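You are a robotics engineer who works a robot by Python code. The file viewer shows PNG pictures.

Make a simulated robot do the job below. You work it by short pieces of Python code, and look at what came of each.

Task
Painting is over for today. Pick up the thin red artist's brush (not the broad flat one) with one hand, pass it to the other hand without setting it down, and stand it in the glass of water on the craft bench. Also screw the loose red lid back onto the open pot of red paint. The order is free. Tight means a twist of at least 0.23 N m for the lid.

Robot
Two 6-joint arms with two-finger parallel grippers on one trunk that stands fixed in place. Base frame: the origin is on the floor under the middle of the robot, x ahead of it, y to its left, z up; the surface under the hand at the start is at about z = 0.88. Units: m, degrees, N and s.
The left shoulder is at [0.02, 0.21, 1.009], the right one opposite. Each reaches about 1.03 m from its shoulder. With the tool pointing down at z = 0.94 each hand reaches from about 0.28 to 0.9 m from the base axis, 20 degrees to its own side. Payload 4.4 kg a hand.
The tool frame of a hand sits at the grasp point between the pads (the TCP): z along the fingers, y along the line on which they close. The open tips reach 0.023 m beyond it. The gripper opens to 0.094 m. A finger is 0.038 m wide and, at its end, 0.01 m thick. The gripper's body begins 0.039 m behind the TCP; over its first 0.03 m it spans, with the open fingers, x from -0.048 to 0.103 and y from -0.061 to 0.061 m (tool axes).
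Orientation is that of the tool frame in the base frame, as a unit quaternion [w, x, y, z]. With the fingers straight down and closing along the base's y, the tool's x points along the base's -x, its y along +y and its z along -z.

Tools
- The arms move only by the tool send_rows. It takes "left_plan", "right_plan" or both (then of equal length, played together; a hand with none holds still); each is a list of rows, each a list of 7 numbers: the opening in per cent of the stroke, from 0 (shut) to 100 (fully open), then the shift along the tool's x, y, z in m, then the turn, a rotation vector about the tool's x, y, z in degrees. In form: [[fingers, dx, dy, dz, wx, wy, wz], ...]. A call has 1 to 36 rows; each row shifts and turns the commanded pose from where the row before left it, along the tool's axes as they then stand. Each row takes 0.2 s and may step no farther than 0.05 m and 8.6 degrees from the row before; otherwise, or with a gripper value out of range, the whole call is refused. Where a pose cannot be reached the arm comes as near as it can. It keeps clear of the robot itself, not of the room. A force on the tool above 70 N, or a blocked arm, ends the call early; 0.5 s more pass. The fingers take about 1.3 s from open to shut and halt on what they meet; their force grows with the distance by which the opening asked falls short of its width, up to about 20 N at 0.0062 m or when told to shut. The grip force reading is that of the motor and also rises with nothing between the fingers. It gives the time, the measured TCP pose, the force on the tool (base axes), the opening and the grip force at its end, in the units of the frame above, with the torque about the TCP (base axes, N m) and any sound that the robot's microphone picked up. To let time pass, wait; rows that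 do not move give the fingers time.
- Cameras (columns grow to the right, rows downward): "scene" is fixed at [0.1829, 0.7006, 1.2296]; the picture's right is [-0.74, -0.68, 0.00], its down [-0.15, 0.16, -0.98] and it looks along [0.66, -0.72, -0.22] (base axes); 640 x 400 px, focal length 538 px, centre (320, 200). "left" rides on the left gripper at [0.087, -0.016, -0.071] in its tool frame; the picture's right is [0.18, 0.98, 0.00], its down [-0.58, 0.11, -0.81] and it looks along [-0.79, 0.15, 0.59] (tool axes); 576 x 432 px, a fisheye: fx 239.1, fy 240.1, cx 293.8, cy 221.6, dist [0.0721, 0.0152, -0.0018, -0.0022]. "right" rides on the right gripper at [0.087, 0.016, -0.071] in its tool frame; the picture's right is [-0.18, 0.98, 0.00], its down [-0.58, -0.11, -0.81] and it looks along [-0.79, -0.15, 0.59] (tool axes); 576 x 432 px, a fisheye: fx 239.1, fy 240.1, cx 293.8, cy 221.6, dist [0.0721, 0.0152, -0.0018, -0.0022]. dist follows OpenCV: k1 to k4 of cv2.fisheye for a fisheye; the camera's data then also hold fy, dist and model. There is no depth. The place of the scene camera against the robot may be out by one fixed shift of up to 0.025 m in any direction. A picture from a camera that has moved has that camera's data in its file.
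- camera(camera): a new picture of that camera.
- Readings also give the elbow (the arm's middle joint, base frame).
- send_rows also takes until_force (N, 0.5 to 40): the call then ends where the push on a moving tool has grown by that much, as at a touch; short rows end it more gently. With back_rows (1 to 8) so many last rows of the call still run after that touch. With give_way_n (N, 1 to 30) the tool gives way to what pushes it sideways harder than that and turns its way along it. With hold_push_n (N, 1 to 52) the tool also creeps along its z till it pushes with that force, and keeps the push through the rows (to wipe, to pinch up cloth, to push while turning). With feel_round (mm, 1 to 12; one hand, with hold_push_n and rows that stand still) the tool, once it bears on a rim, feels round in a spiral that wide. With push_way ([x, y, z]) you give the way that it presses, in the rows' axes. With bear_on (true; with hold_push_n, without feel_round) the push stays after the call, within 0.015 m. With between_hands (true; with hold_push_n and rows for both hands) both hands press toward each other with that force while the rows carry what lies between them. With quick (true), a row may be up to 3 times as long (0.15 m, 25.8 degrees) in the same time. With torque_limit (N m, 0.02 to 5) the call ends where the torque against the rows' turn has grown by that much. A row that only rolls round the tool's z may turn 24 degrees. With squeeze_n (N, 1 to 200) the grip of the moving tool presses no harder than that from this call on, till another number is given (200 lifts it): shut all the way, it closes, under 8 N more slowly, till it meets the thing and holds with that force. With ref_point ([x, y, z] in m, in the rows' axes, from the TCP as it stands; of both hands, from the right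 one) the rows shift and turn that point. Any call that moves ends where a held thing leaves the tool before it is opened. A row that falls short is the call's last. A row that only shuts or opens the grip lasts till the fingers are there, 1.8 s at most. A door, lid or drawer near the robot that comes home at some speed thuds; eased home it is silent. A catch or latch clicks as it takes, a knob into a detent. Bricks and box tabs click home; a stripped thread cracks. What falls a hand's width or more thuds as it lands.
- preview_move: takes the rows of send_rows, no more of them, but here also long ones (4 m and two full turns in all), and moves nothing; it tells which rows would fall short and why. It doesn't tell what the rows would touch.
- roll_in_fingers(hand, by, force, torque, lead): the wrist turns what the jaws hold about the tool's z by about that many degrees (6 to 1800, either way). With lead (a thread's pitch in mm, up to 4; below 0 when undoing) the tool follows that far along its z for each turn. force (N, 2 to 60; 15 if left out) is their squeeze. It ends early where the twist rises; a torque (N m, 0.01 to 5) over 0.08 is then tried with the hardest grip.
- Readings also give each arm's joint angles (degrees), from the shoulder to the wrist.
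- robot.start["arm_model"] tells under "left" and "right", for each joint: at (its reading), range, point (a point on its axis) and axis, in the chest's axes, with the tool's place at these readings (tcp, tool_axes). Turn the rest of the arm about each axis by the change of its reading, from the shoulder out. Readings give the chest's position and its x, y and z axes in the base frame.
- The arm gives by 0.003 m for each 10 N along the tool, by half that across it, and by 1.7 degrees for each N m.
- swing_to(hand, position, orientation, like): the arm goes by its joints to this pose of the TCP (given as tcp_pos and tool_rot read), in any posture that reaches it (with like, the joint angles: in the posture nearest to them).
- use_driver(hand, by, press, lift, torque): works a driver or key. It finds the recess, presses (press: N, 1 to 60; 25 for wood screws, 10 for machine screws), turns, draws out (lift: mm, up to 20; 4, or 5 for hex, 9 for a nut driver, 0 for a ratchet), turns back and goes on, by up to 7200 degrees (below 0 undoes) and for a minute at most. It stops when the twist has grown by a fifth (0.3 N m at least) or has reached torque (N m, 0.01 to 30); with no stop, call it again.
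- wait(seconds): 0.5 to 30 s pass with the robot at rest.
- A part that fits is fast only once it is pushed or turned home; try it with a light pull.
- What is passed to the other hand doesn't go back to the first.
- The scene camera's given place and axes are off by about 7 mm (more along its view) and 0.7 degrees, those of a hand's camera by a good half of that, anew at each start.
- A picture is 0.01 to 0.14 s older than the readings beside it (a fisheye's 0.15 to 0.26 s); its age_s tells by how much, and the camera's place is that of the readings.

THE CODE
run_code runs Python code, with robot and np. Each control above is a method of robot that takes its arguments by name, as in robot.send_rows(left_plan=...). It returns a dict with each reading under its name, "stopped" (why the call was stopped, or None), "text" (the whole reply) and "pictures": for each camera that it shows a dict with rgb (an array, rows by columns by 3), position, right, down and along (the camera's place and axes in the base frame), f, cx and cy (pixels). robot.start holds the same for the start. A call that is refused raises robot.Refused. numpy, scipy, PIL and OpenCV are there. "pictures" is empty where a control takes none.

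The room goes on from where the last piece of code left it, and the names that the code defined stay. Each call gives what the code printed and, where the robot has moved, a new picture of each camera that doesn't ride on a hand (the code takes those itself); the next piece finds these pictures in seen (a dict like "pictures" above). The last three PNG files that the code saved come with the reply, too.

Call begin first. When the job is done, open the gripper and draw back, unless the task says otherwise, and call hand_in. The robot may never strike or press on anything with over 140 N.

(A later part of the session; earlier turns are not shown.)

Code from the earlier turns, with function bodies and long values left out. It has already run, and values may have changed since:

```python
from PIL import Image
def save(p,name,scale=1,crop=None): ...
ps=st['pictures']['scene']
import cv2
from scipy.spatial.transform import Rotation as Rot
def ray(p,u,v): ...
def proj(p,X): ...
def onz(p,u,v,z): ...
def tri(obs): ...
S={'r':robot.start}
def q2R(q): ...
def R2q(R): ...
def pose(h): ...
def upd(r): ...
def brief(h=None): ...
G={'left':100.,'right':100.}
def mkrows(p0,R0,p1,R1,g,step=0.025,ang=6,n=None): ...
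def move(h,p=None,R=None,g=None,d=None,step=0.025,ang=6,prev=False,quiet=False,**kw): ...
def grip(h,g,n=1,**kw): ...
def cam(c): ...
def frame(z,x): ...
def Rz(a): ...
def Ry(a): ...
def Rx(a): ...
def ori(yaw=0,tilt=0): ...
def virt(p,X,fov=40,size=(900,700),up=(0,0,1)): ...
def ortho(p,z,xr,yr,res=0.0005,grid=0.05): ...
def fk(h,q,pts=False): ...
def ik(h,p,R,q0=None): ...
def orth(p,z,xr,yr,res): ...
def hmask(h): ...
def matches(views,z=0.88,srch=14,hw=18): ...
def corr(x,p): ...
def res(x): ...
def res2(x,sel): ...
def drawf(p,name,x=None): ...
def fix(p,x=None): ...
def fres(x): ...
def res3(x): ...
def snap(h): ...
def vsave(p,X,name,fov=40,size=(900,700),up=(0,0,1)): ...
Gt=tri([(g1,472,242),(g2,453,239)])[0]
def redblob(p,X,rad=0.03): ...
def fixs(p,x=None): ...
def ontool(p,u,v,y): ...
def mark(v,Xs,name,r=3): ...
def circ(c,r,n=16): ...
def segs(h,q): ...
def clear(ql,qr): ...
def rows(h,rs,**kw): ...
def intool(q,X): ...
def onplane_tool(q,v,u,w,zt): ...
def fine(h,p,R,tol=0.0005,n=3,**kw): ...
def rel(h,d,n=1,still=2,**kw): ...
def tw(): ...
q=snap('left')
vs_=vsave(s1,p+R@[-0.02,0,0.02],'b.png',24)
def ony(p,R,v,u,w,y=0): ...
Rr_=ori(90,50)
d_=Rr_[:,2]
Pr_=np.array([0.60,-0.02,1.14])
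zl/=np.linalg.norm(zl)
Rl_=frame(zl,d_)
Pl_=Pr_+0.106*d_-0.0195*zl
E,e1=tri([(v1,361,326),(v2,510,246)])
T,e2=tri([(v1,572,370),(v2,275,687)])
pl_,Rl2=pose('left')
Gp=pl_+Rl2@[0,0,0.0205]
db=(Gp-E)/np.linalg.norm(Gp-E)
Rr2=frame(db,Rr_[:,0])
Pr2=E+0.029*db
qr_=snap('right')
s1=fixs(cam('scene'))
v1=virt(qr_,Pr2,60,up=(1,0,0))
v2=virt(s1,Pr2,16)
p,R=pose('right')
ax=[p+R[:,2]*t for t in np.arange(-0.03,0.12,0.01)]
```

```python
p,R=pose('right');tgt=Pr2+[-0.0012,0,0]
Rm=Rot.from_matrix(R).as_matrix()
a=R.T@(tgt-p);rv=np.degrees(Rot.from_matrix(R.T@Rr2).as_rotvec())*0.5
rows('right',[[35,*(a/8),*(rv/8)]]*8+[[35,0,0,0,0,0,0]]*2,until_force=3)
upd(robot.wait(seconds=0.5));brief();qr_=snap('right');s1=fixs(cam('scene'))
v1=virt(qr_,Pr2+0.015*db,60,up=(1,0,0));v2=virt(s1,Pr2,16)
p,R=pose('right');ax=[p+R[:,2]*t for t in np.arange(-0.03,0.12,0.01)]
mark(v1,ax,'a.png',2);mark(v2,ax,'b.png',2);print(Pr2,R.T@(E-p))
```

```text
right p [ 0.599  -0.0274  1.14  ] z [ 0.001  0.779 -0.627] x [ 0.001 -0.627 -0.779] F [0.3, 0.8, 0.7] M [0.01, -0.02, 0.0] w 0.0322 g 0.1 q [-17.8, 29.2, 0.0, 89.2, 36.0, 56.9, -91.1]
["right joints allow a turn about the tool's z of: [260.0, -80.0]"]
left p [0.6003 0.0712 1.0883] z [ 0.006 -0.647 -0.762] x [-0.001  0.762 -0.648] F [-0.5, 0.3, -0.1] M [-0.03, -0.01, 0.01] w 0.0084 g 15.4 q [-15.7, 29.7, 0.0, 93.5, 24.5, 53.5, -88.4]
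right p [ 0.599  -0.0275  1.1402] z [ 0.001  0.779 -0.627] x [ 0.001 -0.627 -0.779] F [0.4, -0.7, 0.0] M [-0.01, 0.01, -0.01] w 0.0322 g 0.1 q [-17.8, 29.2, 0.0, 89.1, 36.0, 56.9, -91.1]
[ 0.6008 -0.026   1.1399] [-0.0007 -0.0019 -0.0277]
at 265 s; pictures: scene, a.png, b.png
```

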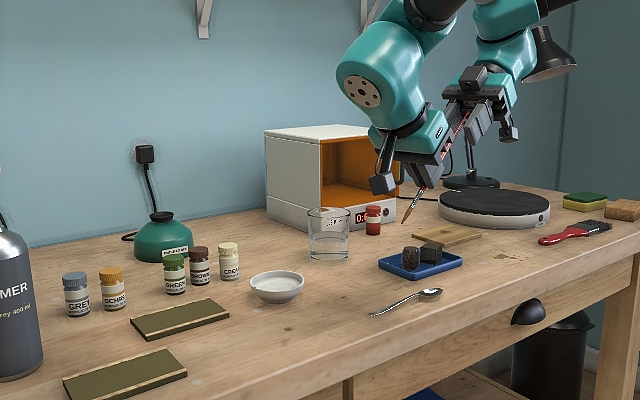

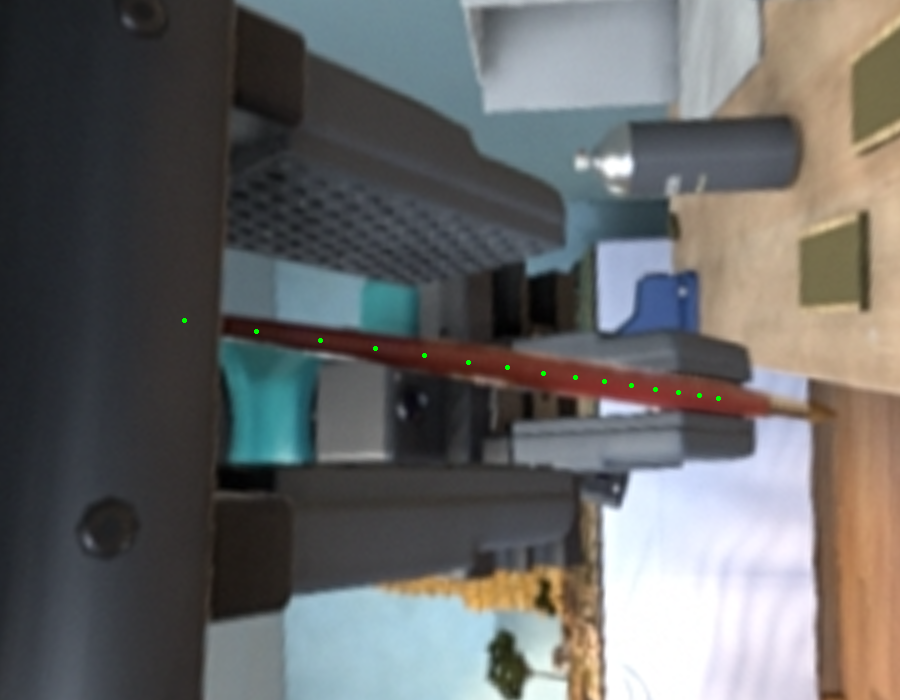

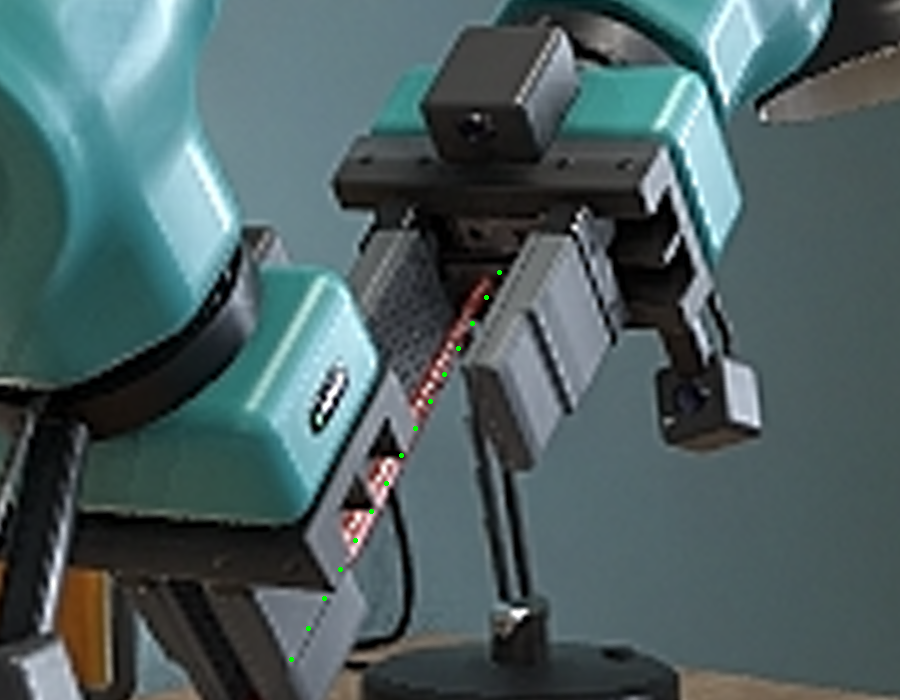

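```python
grip('right',12);grip('right',0,squeeze_n=200)
upd(robot.wait(seconds=0.8));brief();qr_=snap('right')
v1=virt(qr_,Pr2+0.015*db,60,up=(1,0,0));mark(v1,ax,'a.png',2)
```

```text
right p [ 0.599  -0.0275  1.1402] z [ 0.001  0.779 -0.627] x [ 0.001 -0.627 -0.779] F [0.0, 0.4, -0.2] M [0.01, 0.03, 0.0] w 0.0114 g 0.0 q [-17.8, 29.2, 0.0, 89.1, 36.0, 56.9, -91.1]
["right joints allow a turn about the tool's z of: [260.0, -80.0]"]
right p [ 0.5992 -0.0275  1.1402] z [ 0.001  0.779 -0.627] x [ 0.001 -0.627 -0.779] F [1.1, 0.1, 0.0] M [-0.02, -0.01, -0.04] w 0.0042 g 19.7 q [-17.8, 29.2, 0.0, 89.2, 36.0, 56.8, -91.1]
["right joints allow a turn about the tool's z of: [260.0, -80.0]"]
left p [0.6001 0.0712 1.0883] z [ 0.003 -0.649 -0.761] x [ 0.003  0.761 -0.649] F [-1.4, 0.6, 0.9] M [-0.05, -0.02, -0.1] w 0.0084 g 15.0 q [-15.7, 29.6, 0.0, 93.5, 24.5, 53.5, -88.5]
right p [ 0.5992 -0.0275  1.1402] z [ 0.003  0.778 -0.628] x [ 0.001 -0.628 -0.778] F [0.4, 0.0, 0.3] M [-0.01, -0.01, -0.03] w 0.0042 g 20.4 q [-17.8, 29.2, 0.0, 89.2, 36.0, 56.8, -91.1]
at 268 s; pictures: scene, a.png
```

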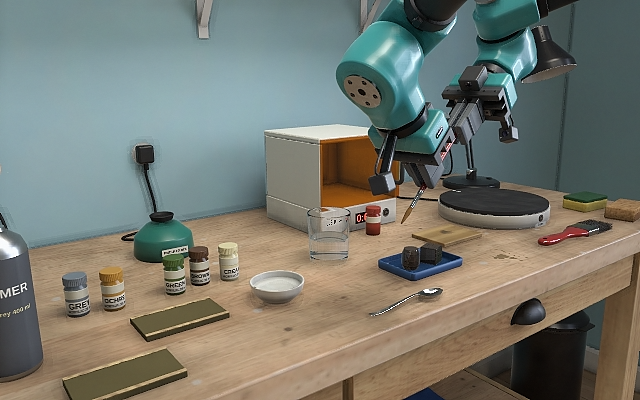

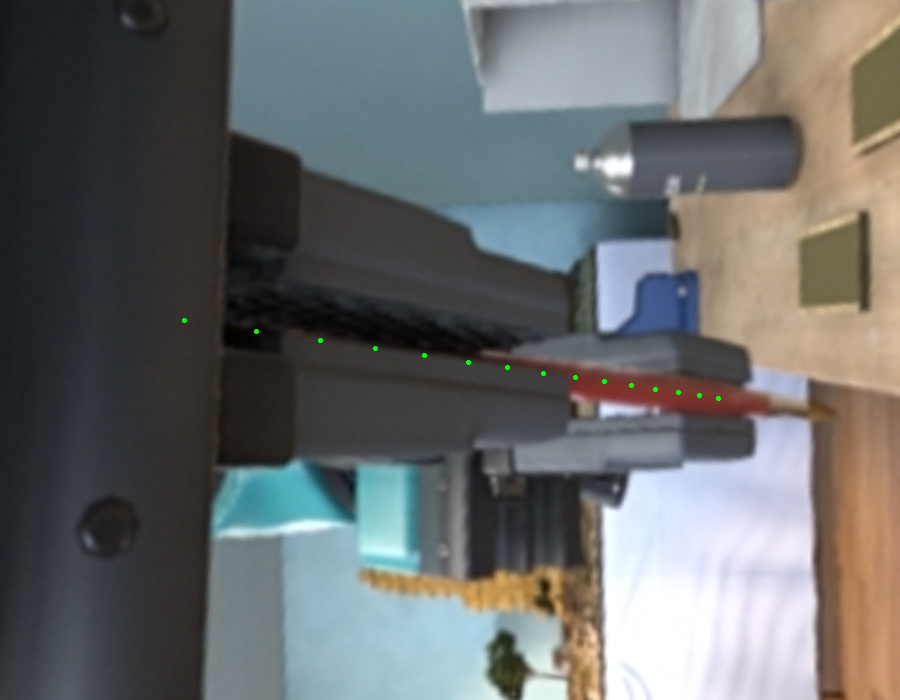

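```python
grip('left',16);upd(robot.wait(seconds=0.8));s1=fixs(cam('scene'));vsave(s1,Pr_+0.07*d_,'a.png',24)
grip('left',45)
if S['r']['right_gripper_width']>0.003:
    p,R=pose('left');move('left',p-0.07*R[:,2],step=0.012)
upd(robot.wait(seconds=0.8));brief();qr_=snap('right');s1=fixs(cam('scene'));ql_=snap('left')
v2=vsave(s1,Pr_+0.07*d_,'b.png',24);v1=vsave(qr_,Pr_+0.1*d_,'c.png',50,up=(1,0,0))
```

```text
left p [0.6001 0.0712 1.0883] z [ 0.003 -0.649 -0.761] x [ 0.003  0.761 -0.649] F [0.5, 0.0, -0.4] M [0.0, 0.02, 0.01] w 0.0148 g 0.0 q [-15.6, 29.6, 0.0, 93.5, 24.5, 53.5, -88.5]
["left joints allow a turn about the tool's z of: [80.0, -260.0]"]
left p [0.6001 0.0712 1.0883] z [ 0.003 -0.649 -0.761] x [ 0.003  0.761 -0.649] F [0.8, -0.2, 0.5] M [0.0, 0.03, 0.01] w 0.042 g 0.1 q [-15.6, 29.6, 0.0, 93.5, 24.5, 53.5, -88.5]
["left joints allow a turn about the tool's z of: [80.0, -260.0]"]
left p [0.598  0.1171 1.1422] z [ 0.003 -0.649 -0.761] x [ 0.003  0.761 -0.649] F [-1.0, 0.2, 0.0] M [-0.02, 0.0, 0.0] w 0.042 g 0.0 q [-13.5, 25.5, 0.0, 89.8, 22.5, 61.5, -86.9]
["left joints allow a turn about the tool's z of: [80.0, -260.0]"]
left p [0.5981 0.1171 1.1423] z [ 0.003 -0.649 -0.761] x [ 0.003  0.761 -0.649] F [-1.0, 0.5, 0.5] M [0.02, -0.02, 0.02] w 0.042 g 0.1 q [-13.5, 25.5, 0.0, 89.8, 22.5, 61.5, -86.9]
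right p [ 0.599  -0.0275  1.1401] z [ 0.001  0.779 -0.627] x [ 0.001 -0.627 -0.779] F [0.2, 0.5, -0.3] M [-0.03, 0.0, -0.01] w 0.0042 g 19.8 q [-17.8, 29.2, 0.0, 89.2, 36.0, 56.9, -91.1]
at 273 s; pictures: scene, a.png, b.png, c.png
```

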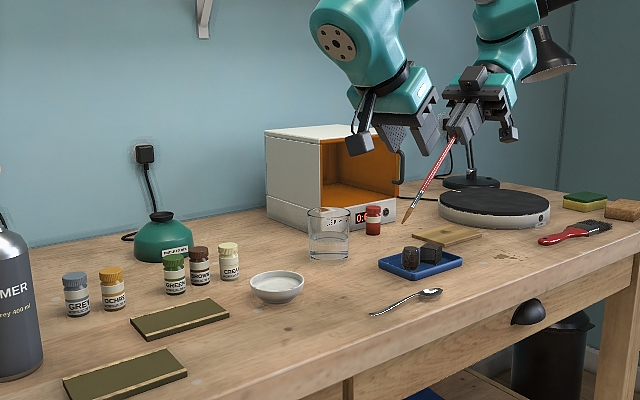

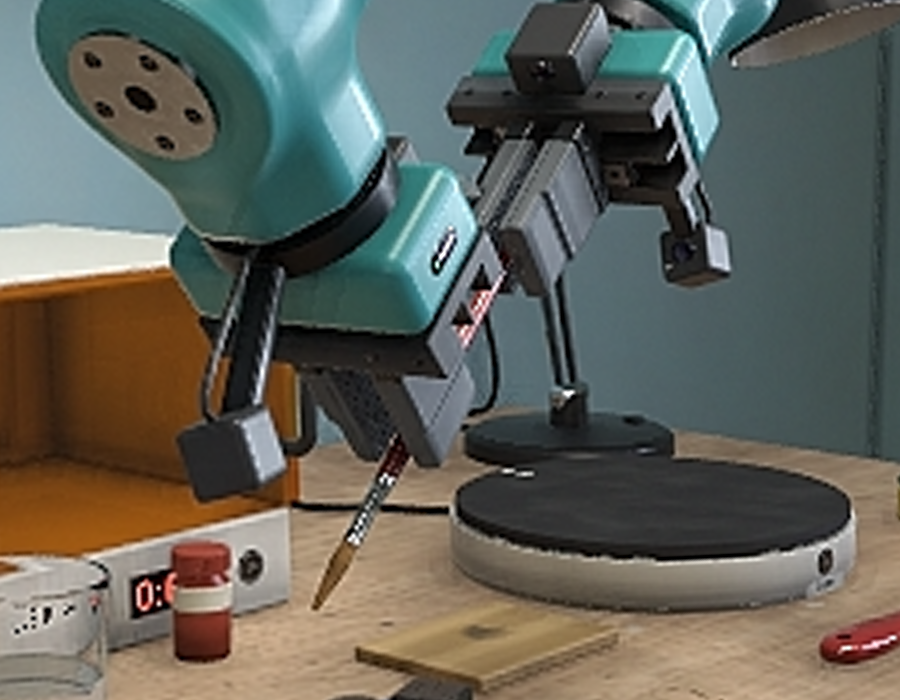

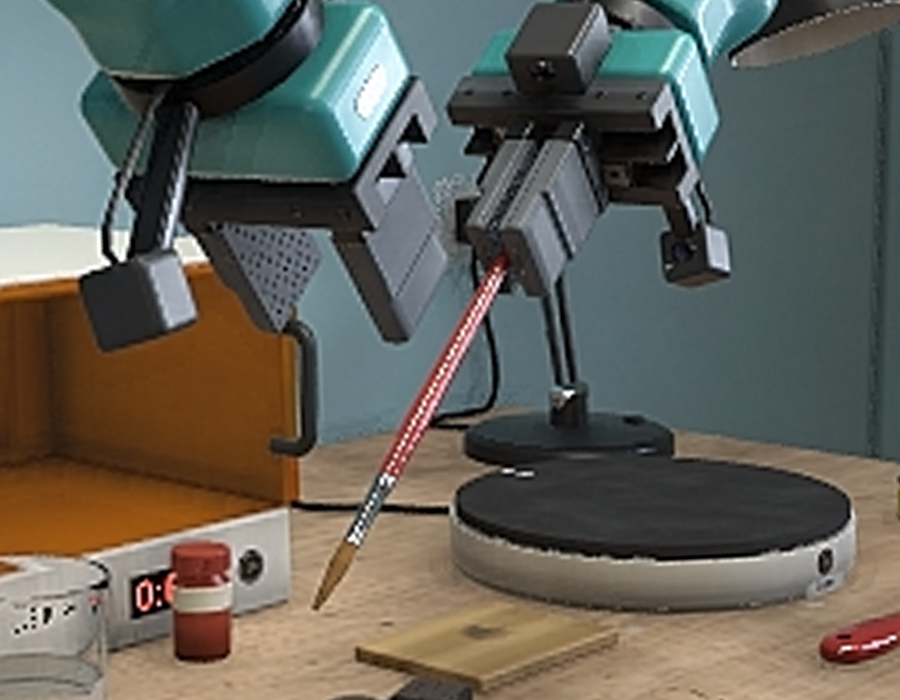

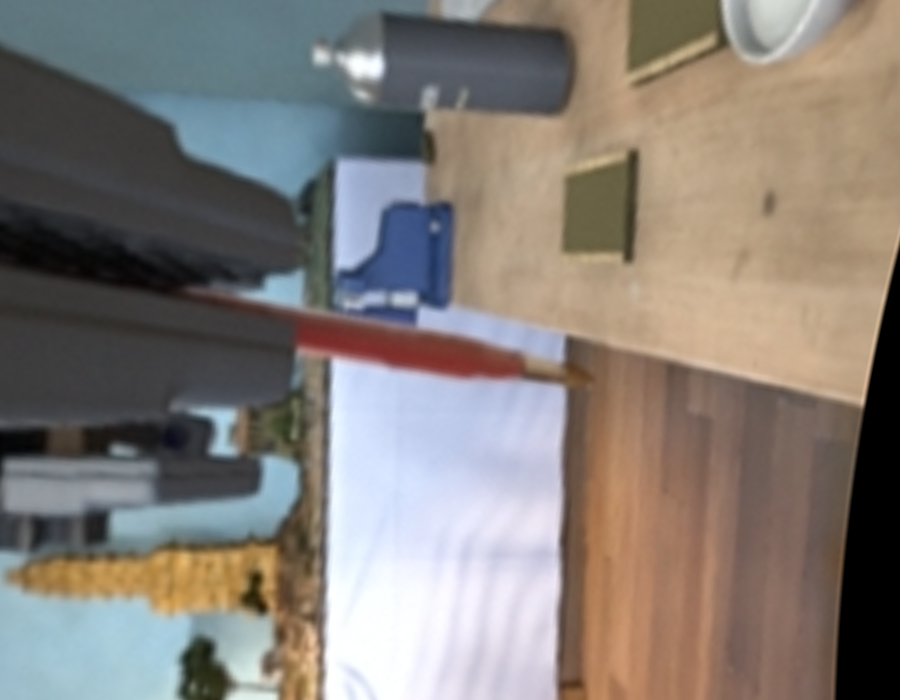

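```python
T,e=tri([(v1,596,379),(v2,315,609)]);TT=intool(qr_,T);print(T,e,TT)
move('left',(0.62,0.26,1.18),ori(-70,0),step=0.025)
move('left',(0.80,0.27,1.10),ori(-85,5),step=0.025)
YG=42.5;hg=Rz(YG)@[1,0,0]
def tip_pose(tip,tilt): R=ori(YG,tilt);return np.array(tip)-R@TT,R
for tip,t in [(Gt+[0,0,0.03],22),(np.r_[Gt[:2],0.893]+0.024*hg,34)]:
    p,R=tip_pose(tip,t);print(p,ik('right',p,R))
p,R=tip_pose(Gt+[0,0,0.04]-0.12*hg,28);move('right',p,R,step=0.015,ang=4)
p,R=tip_pose(Gt+[0,0,0.02]-0.012*hg,22);move('right',p,R,step=0.012,ang=3)
upd(robot.wait(seconds=0.8));brief();qr_=snap('right');s1=fixs(cam('scene'));ql_=snap('left')
def gl(): return circ(Gt,0.04,24)+circ([Gt[0],Gt[1],0.88],0.034,24)
p,R=pose('right');tp=[p+R@TT]
for q,n,f in ((qr_,'a.png',36),(s1,'b.png',14),(ql_,'c.png',36)): mark(virt(q,Gt-[0,0,0.02],f),gl()+tp,n,2)
```

```text
[0.5993 0.1274 1.0168] [0.0, 0.0] [-0.0011 -0.0001  0.198 ]
left p [0.6211 0.2605 1.1799] z [-0.005  0.003 -1.   ] x [-0.339  0.941  0.005] F [0.2, 0.1, 0.5] M [0.0, 0.01, -0.03] w 0.042 g 0.0 q [-13.2, 24.7, 0.0, 84.9, -20.3, 76.3, -51.0]
["left joints allow a turn about the tool's z of: [120.0, -220.0]"]
left p [0.7995 0.2701 1.0998] z [ 0.007 -0.085 -0.996] x [-0.092  0.992 -0.085] F [0.1, 0.7, -1.0] M [0.01, -0.03, 0.02] w 0.042 g 0.0 q [-6.6, 54.1, 0.0, 39.6, -15.2, 87.8, -77.4]
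["left joints allow a turn about the tool's z of: [90.0, -250.0]"]
[ 0.7801 -0.0358  1.1844] (array([-23.8,  47.3,   0. ,  52.8, -11.5,  67.3, -18.3]), 0.0)
[ 0.7709 -0.0442  1.0565] (array([-19. ,  43.9,   0. ,  78.9,  -7.1,  32.9, -22.8]), 0.0)
right p [ 0.6788 -0.1284  1.1854] z [ 0.349  0.319 -0.881] x [-0.65  -0.595 -0.472] F [0.4, -0.6, 1.1] M [0.01, 0.04, 0.03] w 0.0042 g 19.9 q [-19.6, 26.8, 0.0, 85.9, -9.3, 48.5, -21.5]
["right joints allow a turn about the tool's z of: [190.0, -150.0]"]
right p [ 0.7701 -0.0428  1.1737] z [ 0.274  0.263 -0.925] x [-0.681 -0.626 -0.38 ] F [0.0, -0.8, -0.2] M [0.02, -0.02, 0.02] w 0.0042 g 20.0 q [-23.2, 45.2, 0.0, 58.4, -11.3, 63.6, -18.4]
["right joints allow a turn about the tool's z of: [190.0, -150.0]"]
left p [0.7993 0.2699 1.1001] z [ 0.007 -0.082 -0.997] x [-0.092  0.992 -0.082] F [0.4, 0.1, -0.7] M [-0.03, 0.01, 0.01] w 0.042 g 0.0 q [-6.6, 54.0, 0.0, 39.8, -15.3, 87.7, -77.3]
right p [ 0.7702 -0.0426  1.1738] z [ 0.271  0.256 -0.928] x [-0.682 -0.63  -0.373] F [0.1, 0.0, -0.6] M [0.0, 0.02, -0.01] w 0.0042 g 19.9 q [-23.3, 45.4, 0.0, 58.0, -11.5, 64.3, -18.3]
at 283 s; pictures: scene, a.png, b.png, c.png
```

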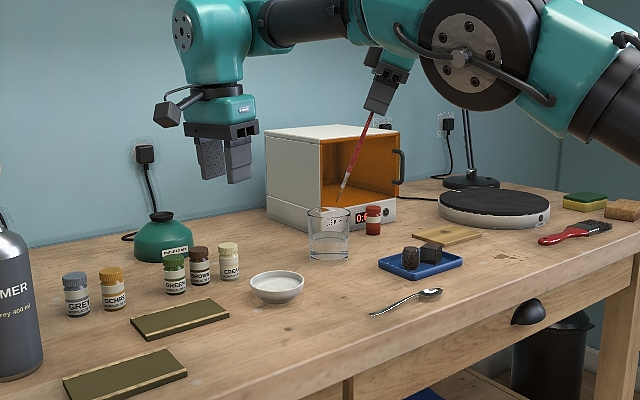

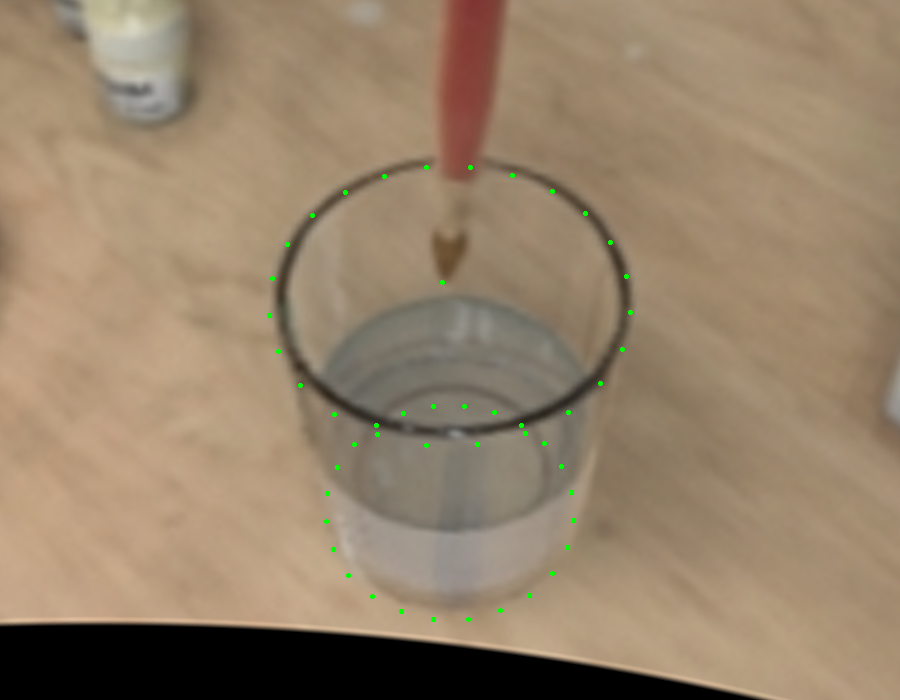

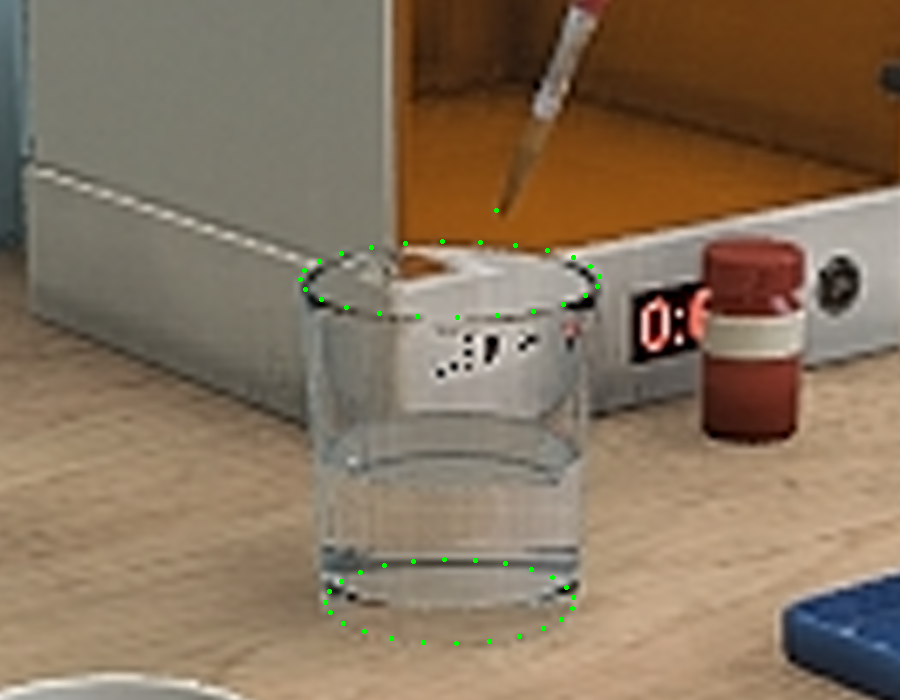

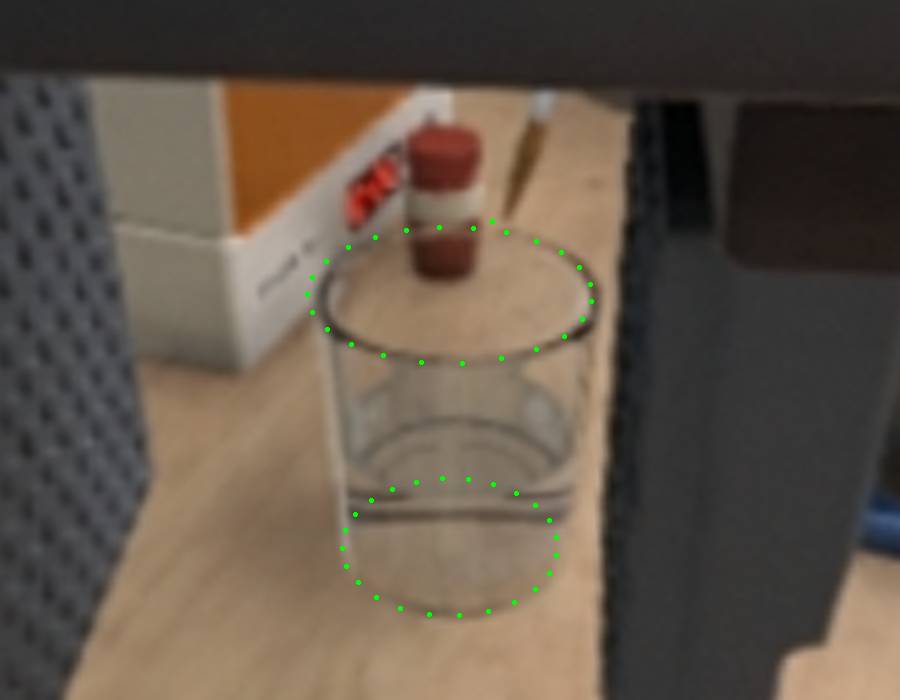

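```python
Gc=np.array([0.835,0.0150,0])
p,R=tip_pose(Gc+[0,0,0.925]+0.008*hg,24);move('right',p,R,step=0.008,ang=1.5,until_force=3)
p,R=tip_pose(Gc+[0,0,0.902]+0.019*hg,29);move('right',p,R,step=0.005,ang=1,until_force=3)
upd(robot.wait(seconds=0.8));brief('right');qr_=snap('right');s1=fixs(cam('scene'));ql_=snap('left')
p,R=pose('right');tp=[p+R@TT];print(tp,(tp[0]-Gc)@hg)
for q,n,f in ((qr_,'a.png',50),(s1,'b.png',14),(ql_,'c.png',36)): mark(virt(q,Gt-[0,0,0.02],f),tp,n,2)
```

```text
right p [ 0.7809 -0.0345  1.1054] z [ 0.3    0.27  -0.915] x [-0.675 -0.618 -0.404] F [0.4, 0.1, 0.5] M [-0.02, 0.02, 0.04] w 0.0042 g 19.9 q [-21.8, 47.1, 0.0, 65.3, -12.2, 53.1, -17.5]
["right joints allow a turn about the tool's z of: [190.0, -150.0]"]
right p [ 0.7783 -0.037   1.0755] z [ 0.359  0.332 -0.872] x [-0.646 -0.586 -0.489] F [-0.3, 0.3, 0.2] M [0.05, -0.01, 0.02] w 0.0042 g 19.7 q [-20.2, 45.7, 0.0, 72.4, -9.7, 42.2, -19.7]
["right joints allow a turn about the tool's z of: [190.0, -150.0]"]
right p [ 0.7783 -0.037   1.0754] z [ 0.359  0.332 -0.872] x [-0.646 -0.586 -0.489] F [0.0, -0.5, -0.4] M [-0.02, 0.04, 0.0] w 0.0042 g 19.7 q [-20.2, 45.8, 0.0, 72.4, -9.8, 42.3, -19.7]
[array([0.8501, 0.0292, 0.9032])] 0.02078070527028015
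at 289 s; pictures: scene, a.png, b.png, c.png
```

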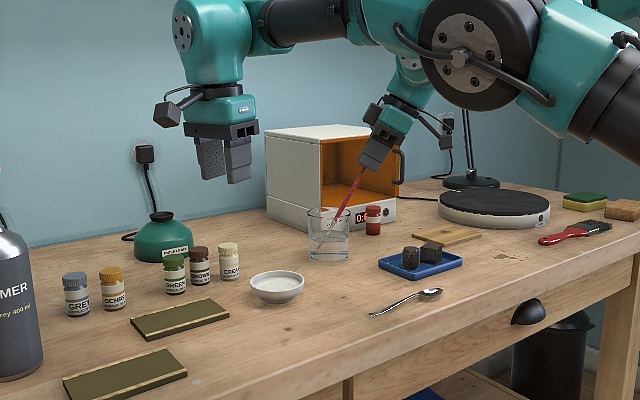

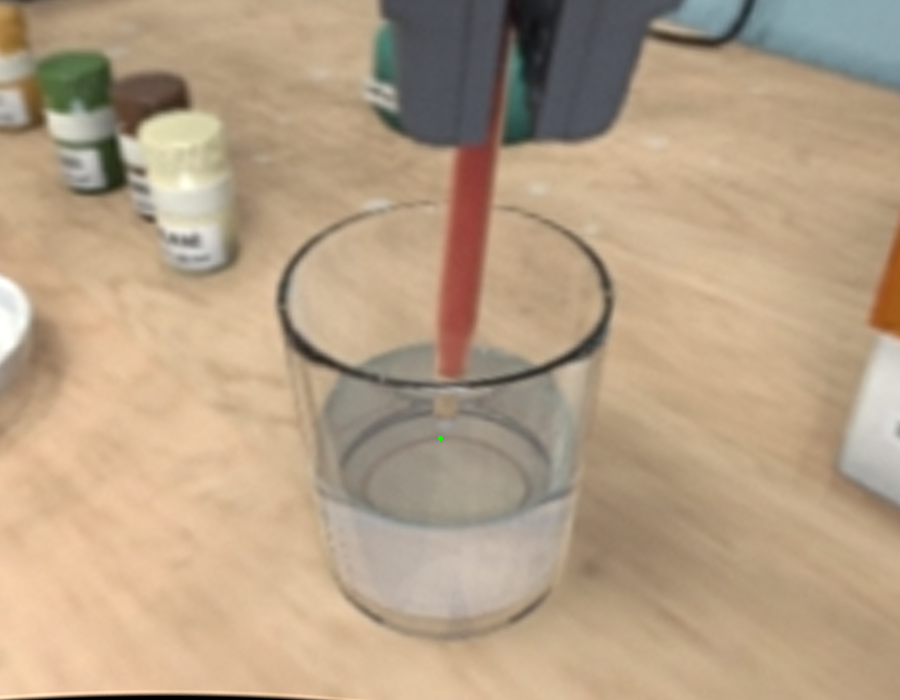

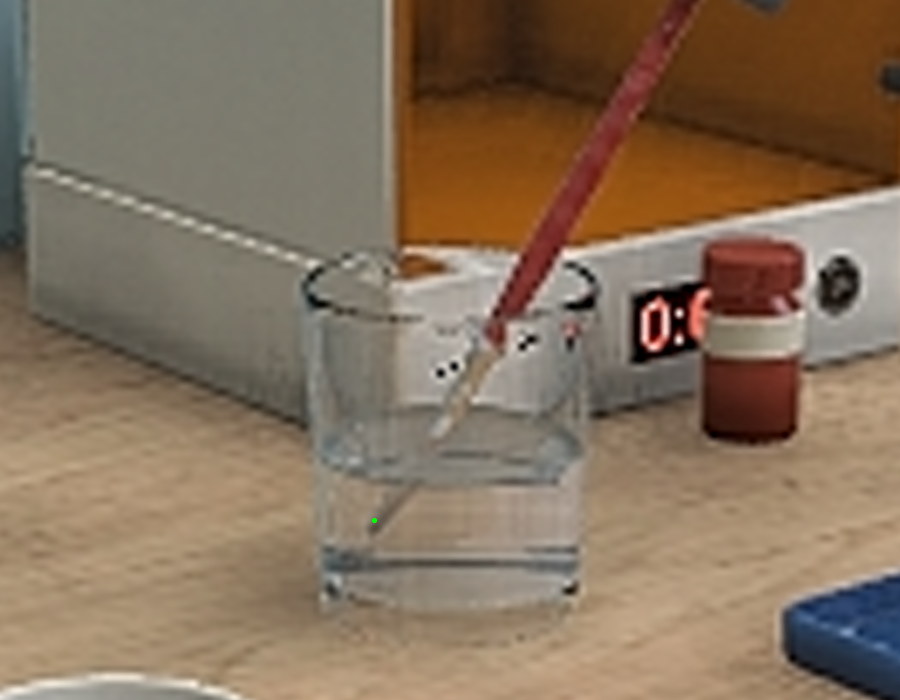

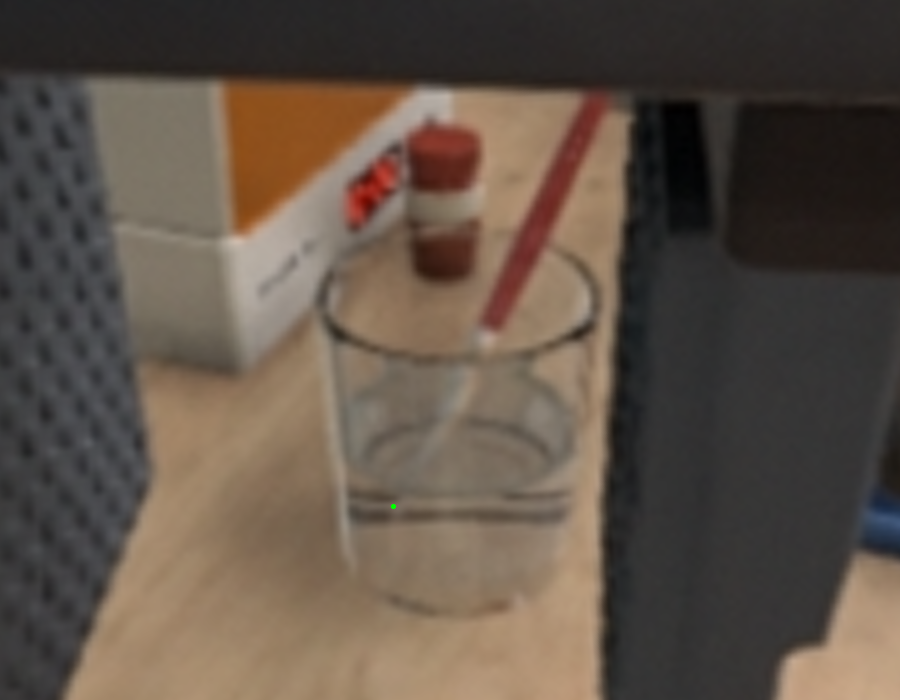

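```python
p,R=tip_pose(Gc+[0,0,0.897]+0.025*hg,33);move('right',p,R,step=0.003,ang=0.7,until_force=2)
p,R=pose('right');print(p+R@TT)
r=rel('right',(0,0,-0.008),10,still=0,until_force=1.5)
upd(robot.wait(seconds=0.8));brief('right');qr_=snap('right');s1=fixs(cam('scene'));ql_=snap('left')
p,R=pose('right');tp=[p+R@TT];print(tp,(tp[0]-Gc)@hg)
ax=[p+R@TT*t for t in (0.2,0.4,0.6,0.8,1)]
for q,n,f in ((qr_,'a.png',50),(s1,'b.png',14)): mark(virt(q,Gt-[0,0,0.02],f),ax,n,2)
```

```text
right p [ 0.7741 -0.0423  1.0613] z [ 0.404  0.367 -0.838] x [-0.613 -0.571 -0.546] F [0.0, -1.1, 0.1] M [0.01, 0.02, 0.0] w 0.0042 g 20.8 q [-19.3, 44.3, 0.0, 77.4, -8.0, 34.8, -22.1]
["right joints allow a turn about the tool's z of: [190.0, -150.0]"]
[0.8548 0.0309 0.896 ]
right p [ 0.7729 -0.0426  1.0568] z [ 0.404  0.367 -0.838] x [-0.613 -0.571 -0.546] F [-0.5, -0.6, 0.3] M [0.02, -0.02, -0.01] w 0.0042 g 20.3 q [-19.2, 44.5, 0.0, 78.0, -8.1, 34.0, -22.1]
STOPPED stopped in row 9 (right hand): the force on the tool changed by as much as was asked; the commanded pose now lies on the row's line, as far along as the tool got
["right joints allow a turn about the tool's z of: [190.0, -150.0]", "stopped in row 9 (right hand): the force on the tool changed by as much as was asked; the commanded pose now lies on the row's line, as far along as the tool got"]
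right p [ 0.7729 -0.0426  1.0568] z [ 0.404  0.367 -0.838] x [-0.613 -0.571 -0.546] F [-0.1, 0.9, 0.5] M [0.0, 0.01, 0.0] w 0.0042 g 20.0 q [-19.2, 44.5, 0.0, 78.0, -8.1, 34.0, -22.1]
[array([0.8536, 0.0306, 0.8915])] 0.024252440117888567
at 294 s; pictures: scene, a.png, b.png
```

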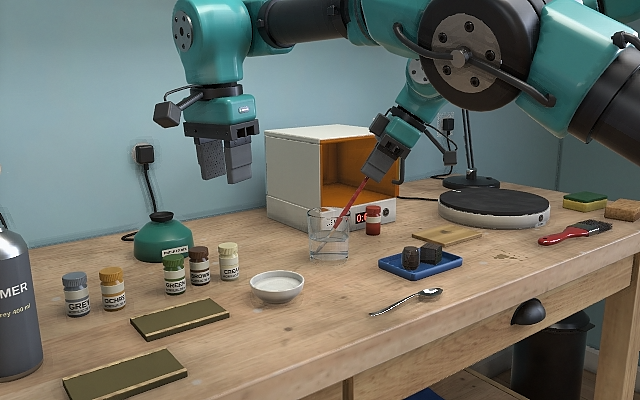

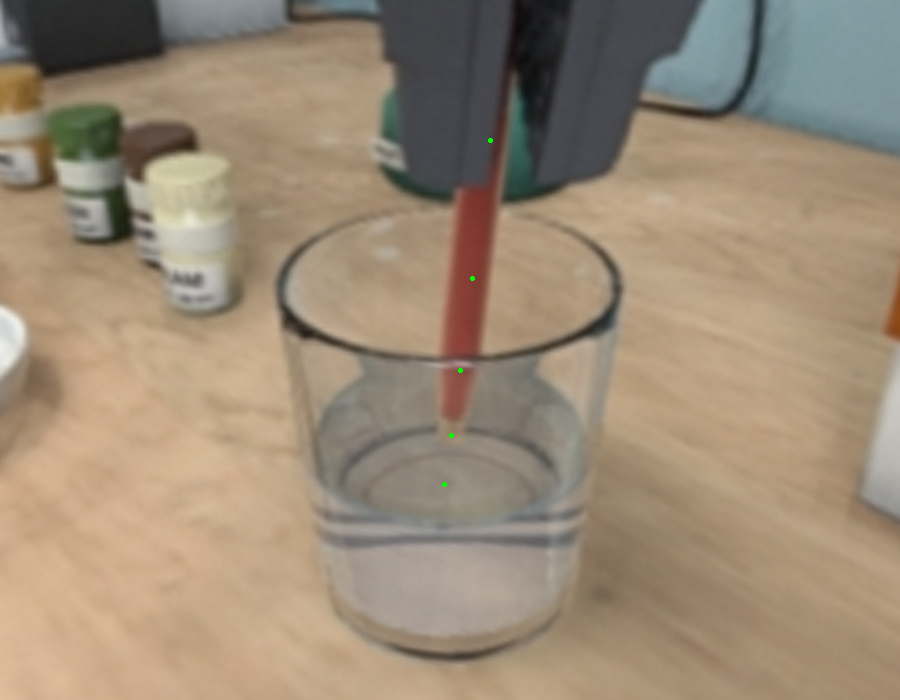

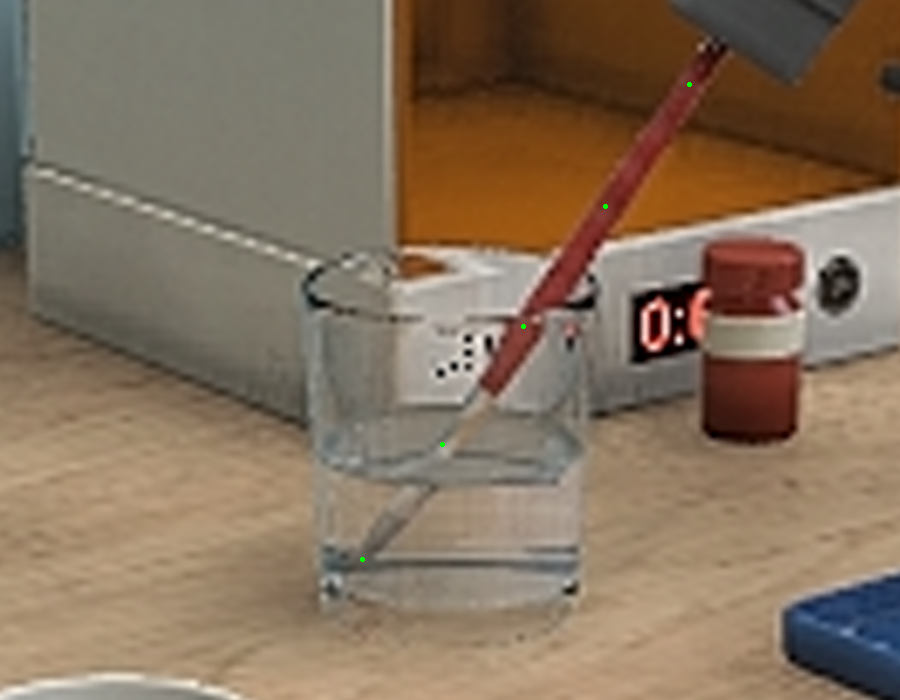

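```python
grip('right',14);upd(robot.wait(seconds=0.8));grip('right',50);upd(robot.wait(seconds=1.5));brief('right')
qr_=snap('right');s1=fixs(cam('scene'))
vsave(qr_,Gt+[-0.03,-0.03,0.04],'a.png',80);vsave(s1,Gt+[-0.02,-0.02,0.02],'b.png',20)
```

```text
right p [ 0.7729 -0.0426  1.0568] z [ 0.404  0.367 -0.838] x [-0.613 -0.571 -0.546] F [0.3, -0.4, -0.5] M [0.01, 0.0, -0.01] w 0.0133 g 0.1 q [-19.2, 44.5, 0.0, 78.0, -8.1, 34.0, -22.1]
["right joints allow a turn about the tool's z of: [190.0, -150.0]"]
right p [ 0.7729 -0.0426  1.0568] z [ 0.404  0.367 -0.838] x [-0.613 -0.571 -0.546] F [0.9, 0.8, -0.8] M [0.01, 0.03, 0.06] w 0.0469 g 0.1 q [-19.2, 44.5, 0.0, 78.0, -8.1, 34.0, -22.1]
["right joints allow a turn about the tool's z of: [190.0, -150.0]"]
right p [ 0.7729 -0.0426  1.0568] z [ 0.404  0.367 -0.838] x [-0.613 -0.571 -0.546] F [0.4, 0.1, -0.9] M [0.0, 0.02, -0.05] w 0.0469 g 0.1 q [-19.2, 44.5, 0.0, 78.0, -8.1, 34.0, -22.1]
at 297 s; pictures: scene, a.png, b.png
```

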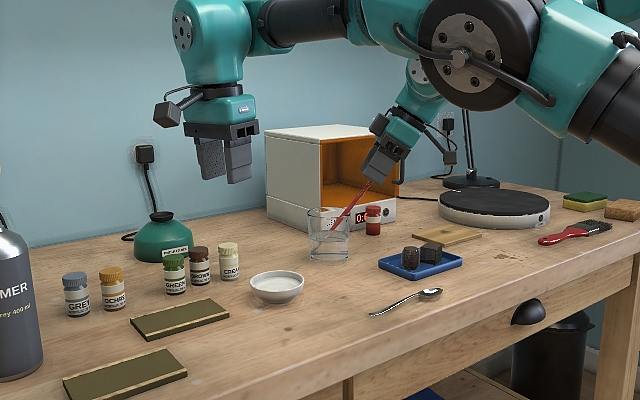

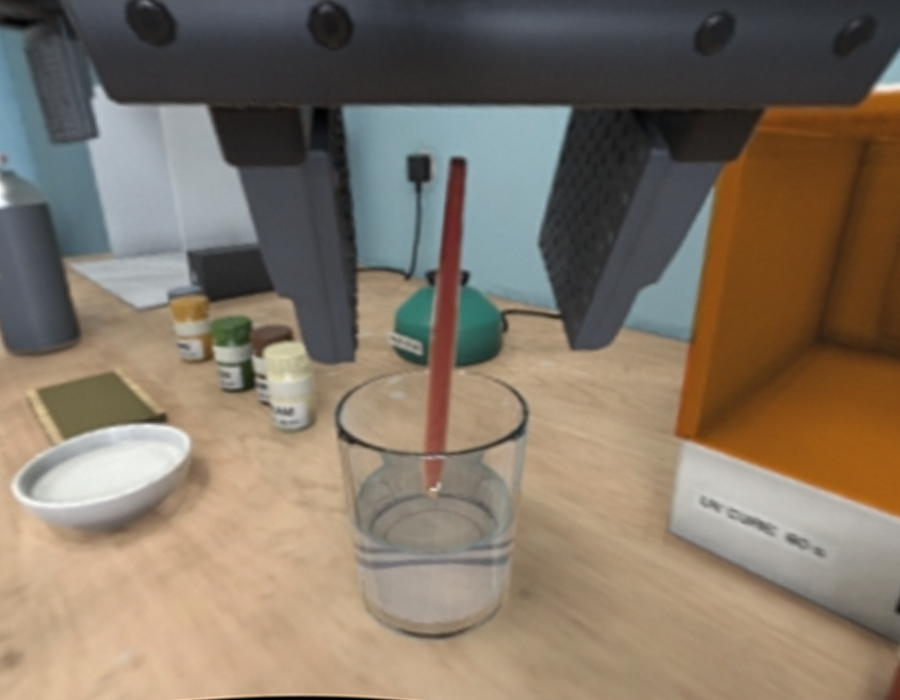

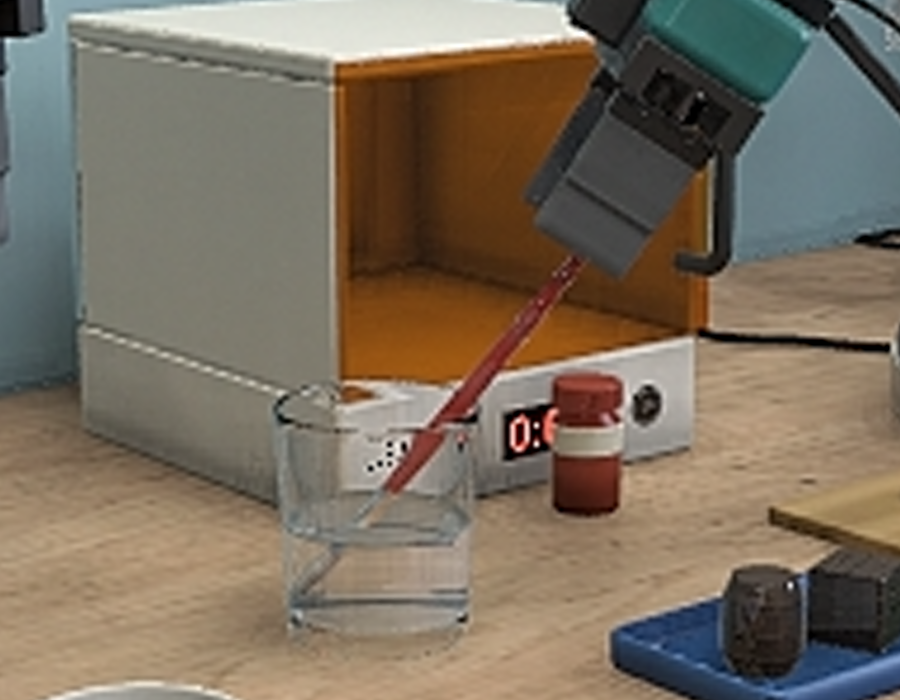

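```python
p,R=pose('right');move('right',p-0.09*R[:,2],step=0.01)
move('right',(0.56,-0.22,1.22),ori(10,0),step=0.025,g=100)
move('left',(0.70,0.28,1.22),ori(-50,0),step=0.025,g=100)
move('left',(0.585,0.2626,1.2468),ori(0,0),step=0.025,g=100)
upd(robot.wait(seconds=5));brief()
sE=cam('scene');qr_=snap('right');ql_=snap('left')
save(sE,'a.png',2.5)
a=cv2.GaussianBlur(sE['rgb'].astype(np.float32),(0,0),1);b=cv2.GaussianBlur(ps['rgb'].astype(np.float32),(0,0),1)
b*=a.mean()/b.mean()
Image.fromarray(np.clip(abs(a-b)*4,0,255).astype(np.uint8)).resize((1280,800)).save('b.png')
vsave(ql_,(0.80,-0.05,0.93),'c.png',60)
```

```text
right p [ 0.7375 -0.0763  1.1325] z [ 0.404  0.367 -0.838] x [-0.613 -0.571 -0.546] F [0.6, 0.4, 0.5] M [0.03, 0.01, -0.01] w 0.0469 g 0.0 q [-19.8, 35.9, 0.0, 81.0, -7.5, 39.6, -22.4]
["right joints allow a turn about the tool's z of: [190.0, -150.0]"]
right p [ 0.5595 -0.2198  1.2213] z [-0.002 -0.    -1.   ] x [-0.985 -0.171  0.002] F [-0.7, 0.2, -0.3] M [0.01, 0.01, 0.0] w 0.094 g 0.0 q [-20.0, 17.4, 0.0, 92.4, -19.3, 78.1, 15.4]
["right joints allow a turn about the tool's z of: [150.0, -180.0]"]
left p [0.7014 0.2805 1.2208] z [ 0.003 -0.004 -1.   ] x [-0.642  0.767 -0.004] F [0.5, 0.3, 0.1] M [-0.02, 0.01, 0.01] w 0.0932 g 0.0 q [-11.2, 35.7, 0.0, 59.0, -19.5, 89.2, -37.9]
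["left joints allow a turn about the tool's z of: [130.0, -210.0]"]
left p [0.5824 0.2619 1.2466] z [-0.002  0.006 -1.   ] x [-1.    -0.002  0.002] F [0.6, 1.1, -1.0] M [-0.01, -0.02, 0.01] w 0.0932 g 0.0 q [-16.2, 19.2, 0.0, 83.9, -19.7, 83.4, 19.7]
["left joints allow a turn about the tool's z of: [190.0, -150.0]"]
left p [0.5823 0.2619 1.2466] z [-0.004  0.006 -1.   ] x [-1.    -0.     0.004] F [0.0, -0.6, 0.8] M [-0.02, -0.01, -0.02] w 0.0932 g 0.1 q [-16.1, 19.2, 0.0, 83.9, -19.6, 83.4, 19.6]
right p [ 0.5599 -0.2198  1.2212] z [-0.002 -0.    -1.   ] x [-0.985 -0.173  0.002] F [-0.1, -0.4, 0.5] M [0.0, 0.03, 0.0] w 0.094 g 0.1 q [-20.0, 17.5, 0.0, 92.3, -19.3, 78.1, 15.3]
at 311 s; pictures: scene, a.png, b.png, c.png
```

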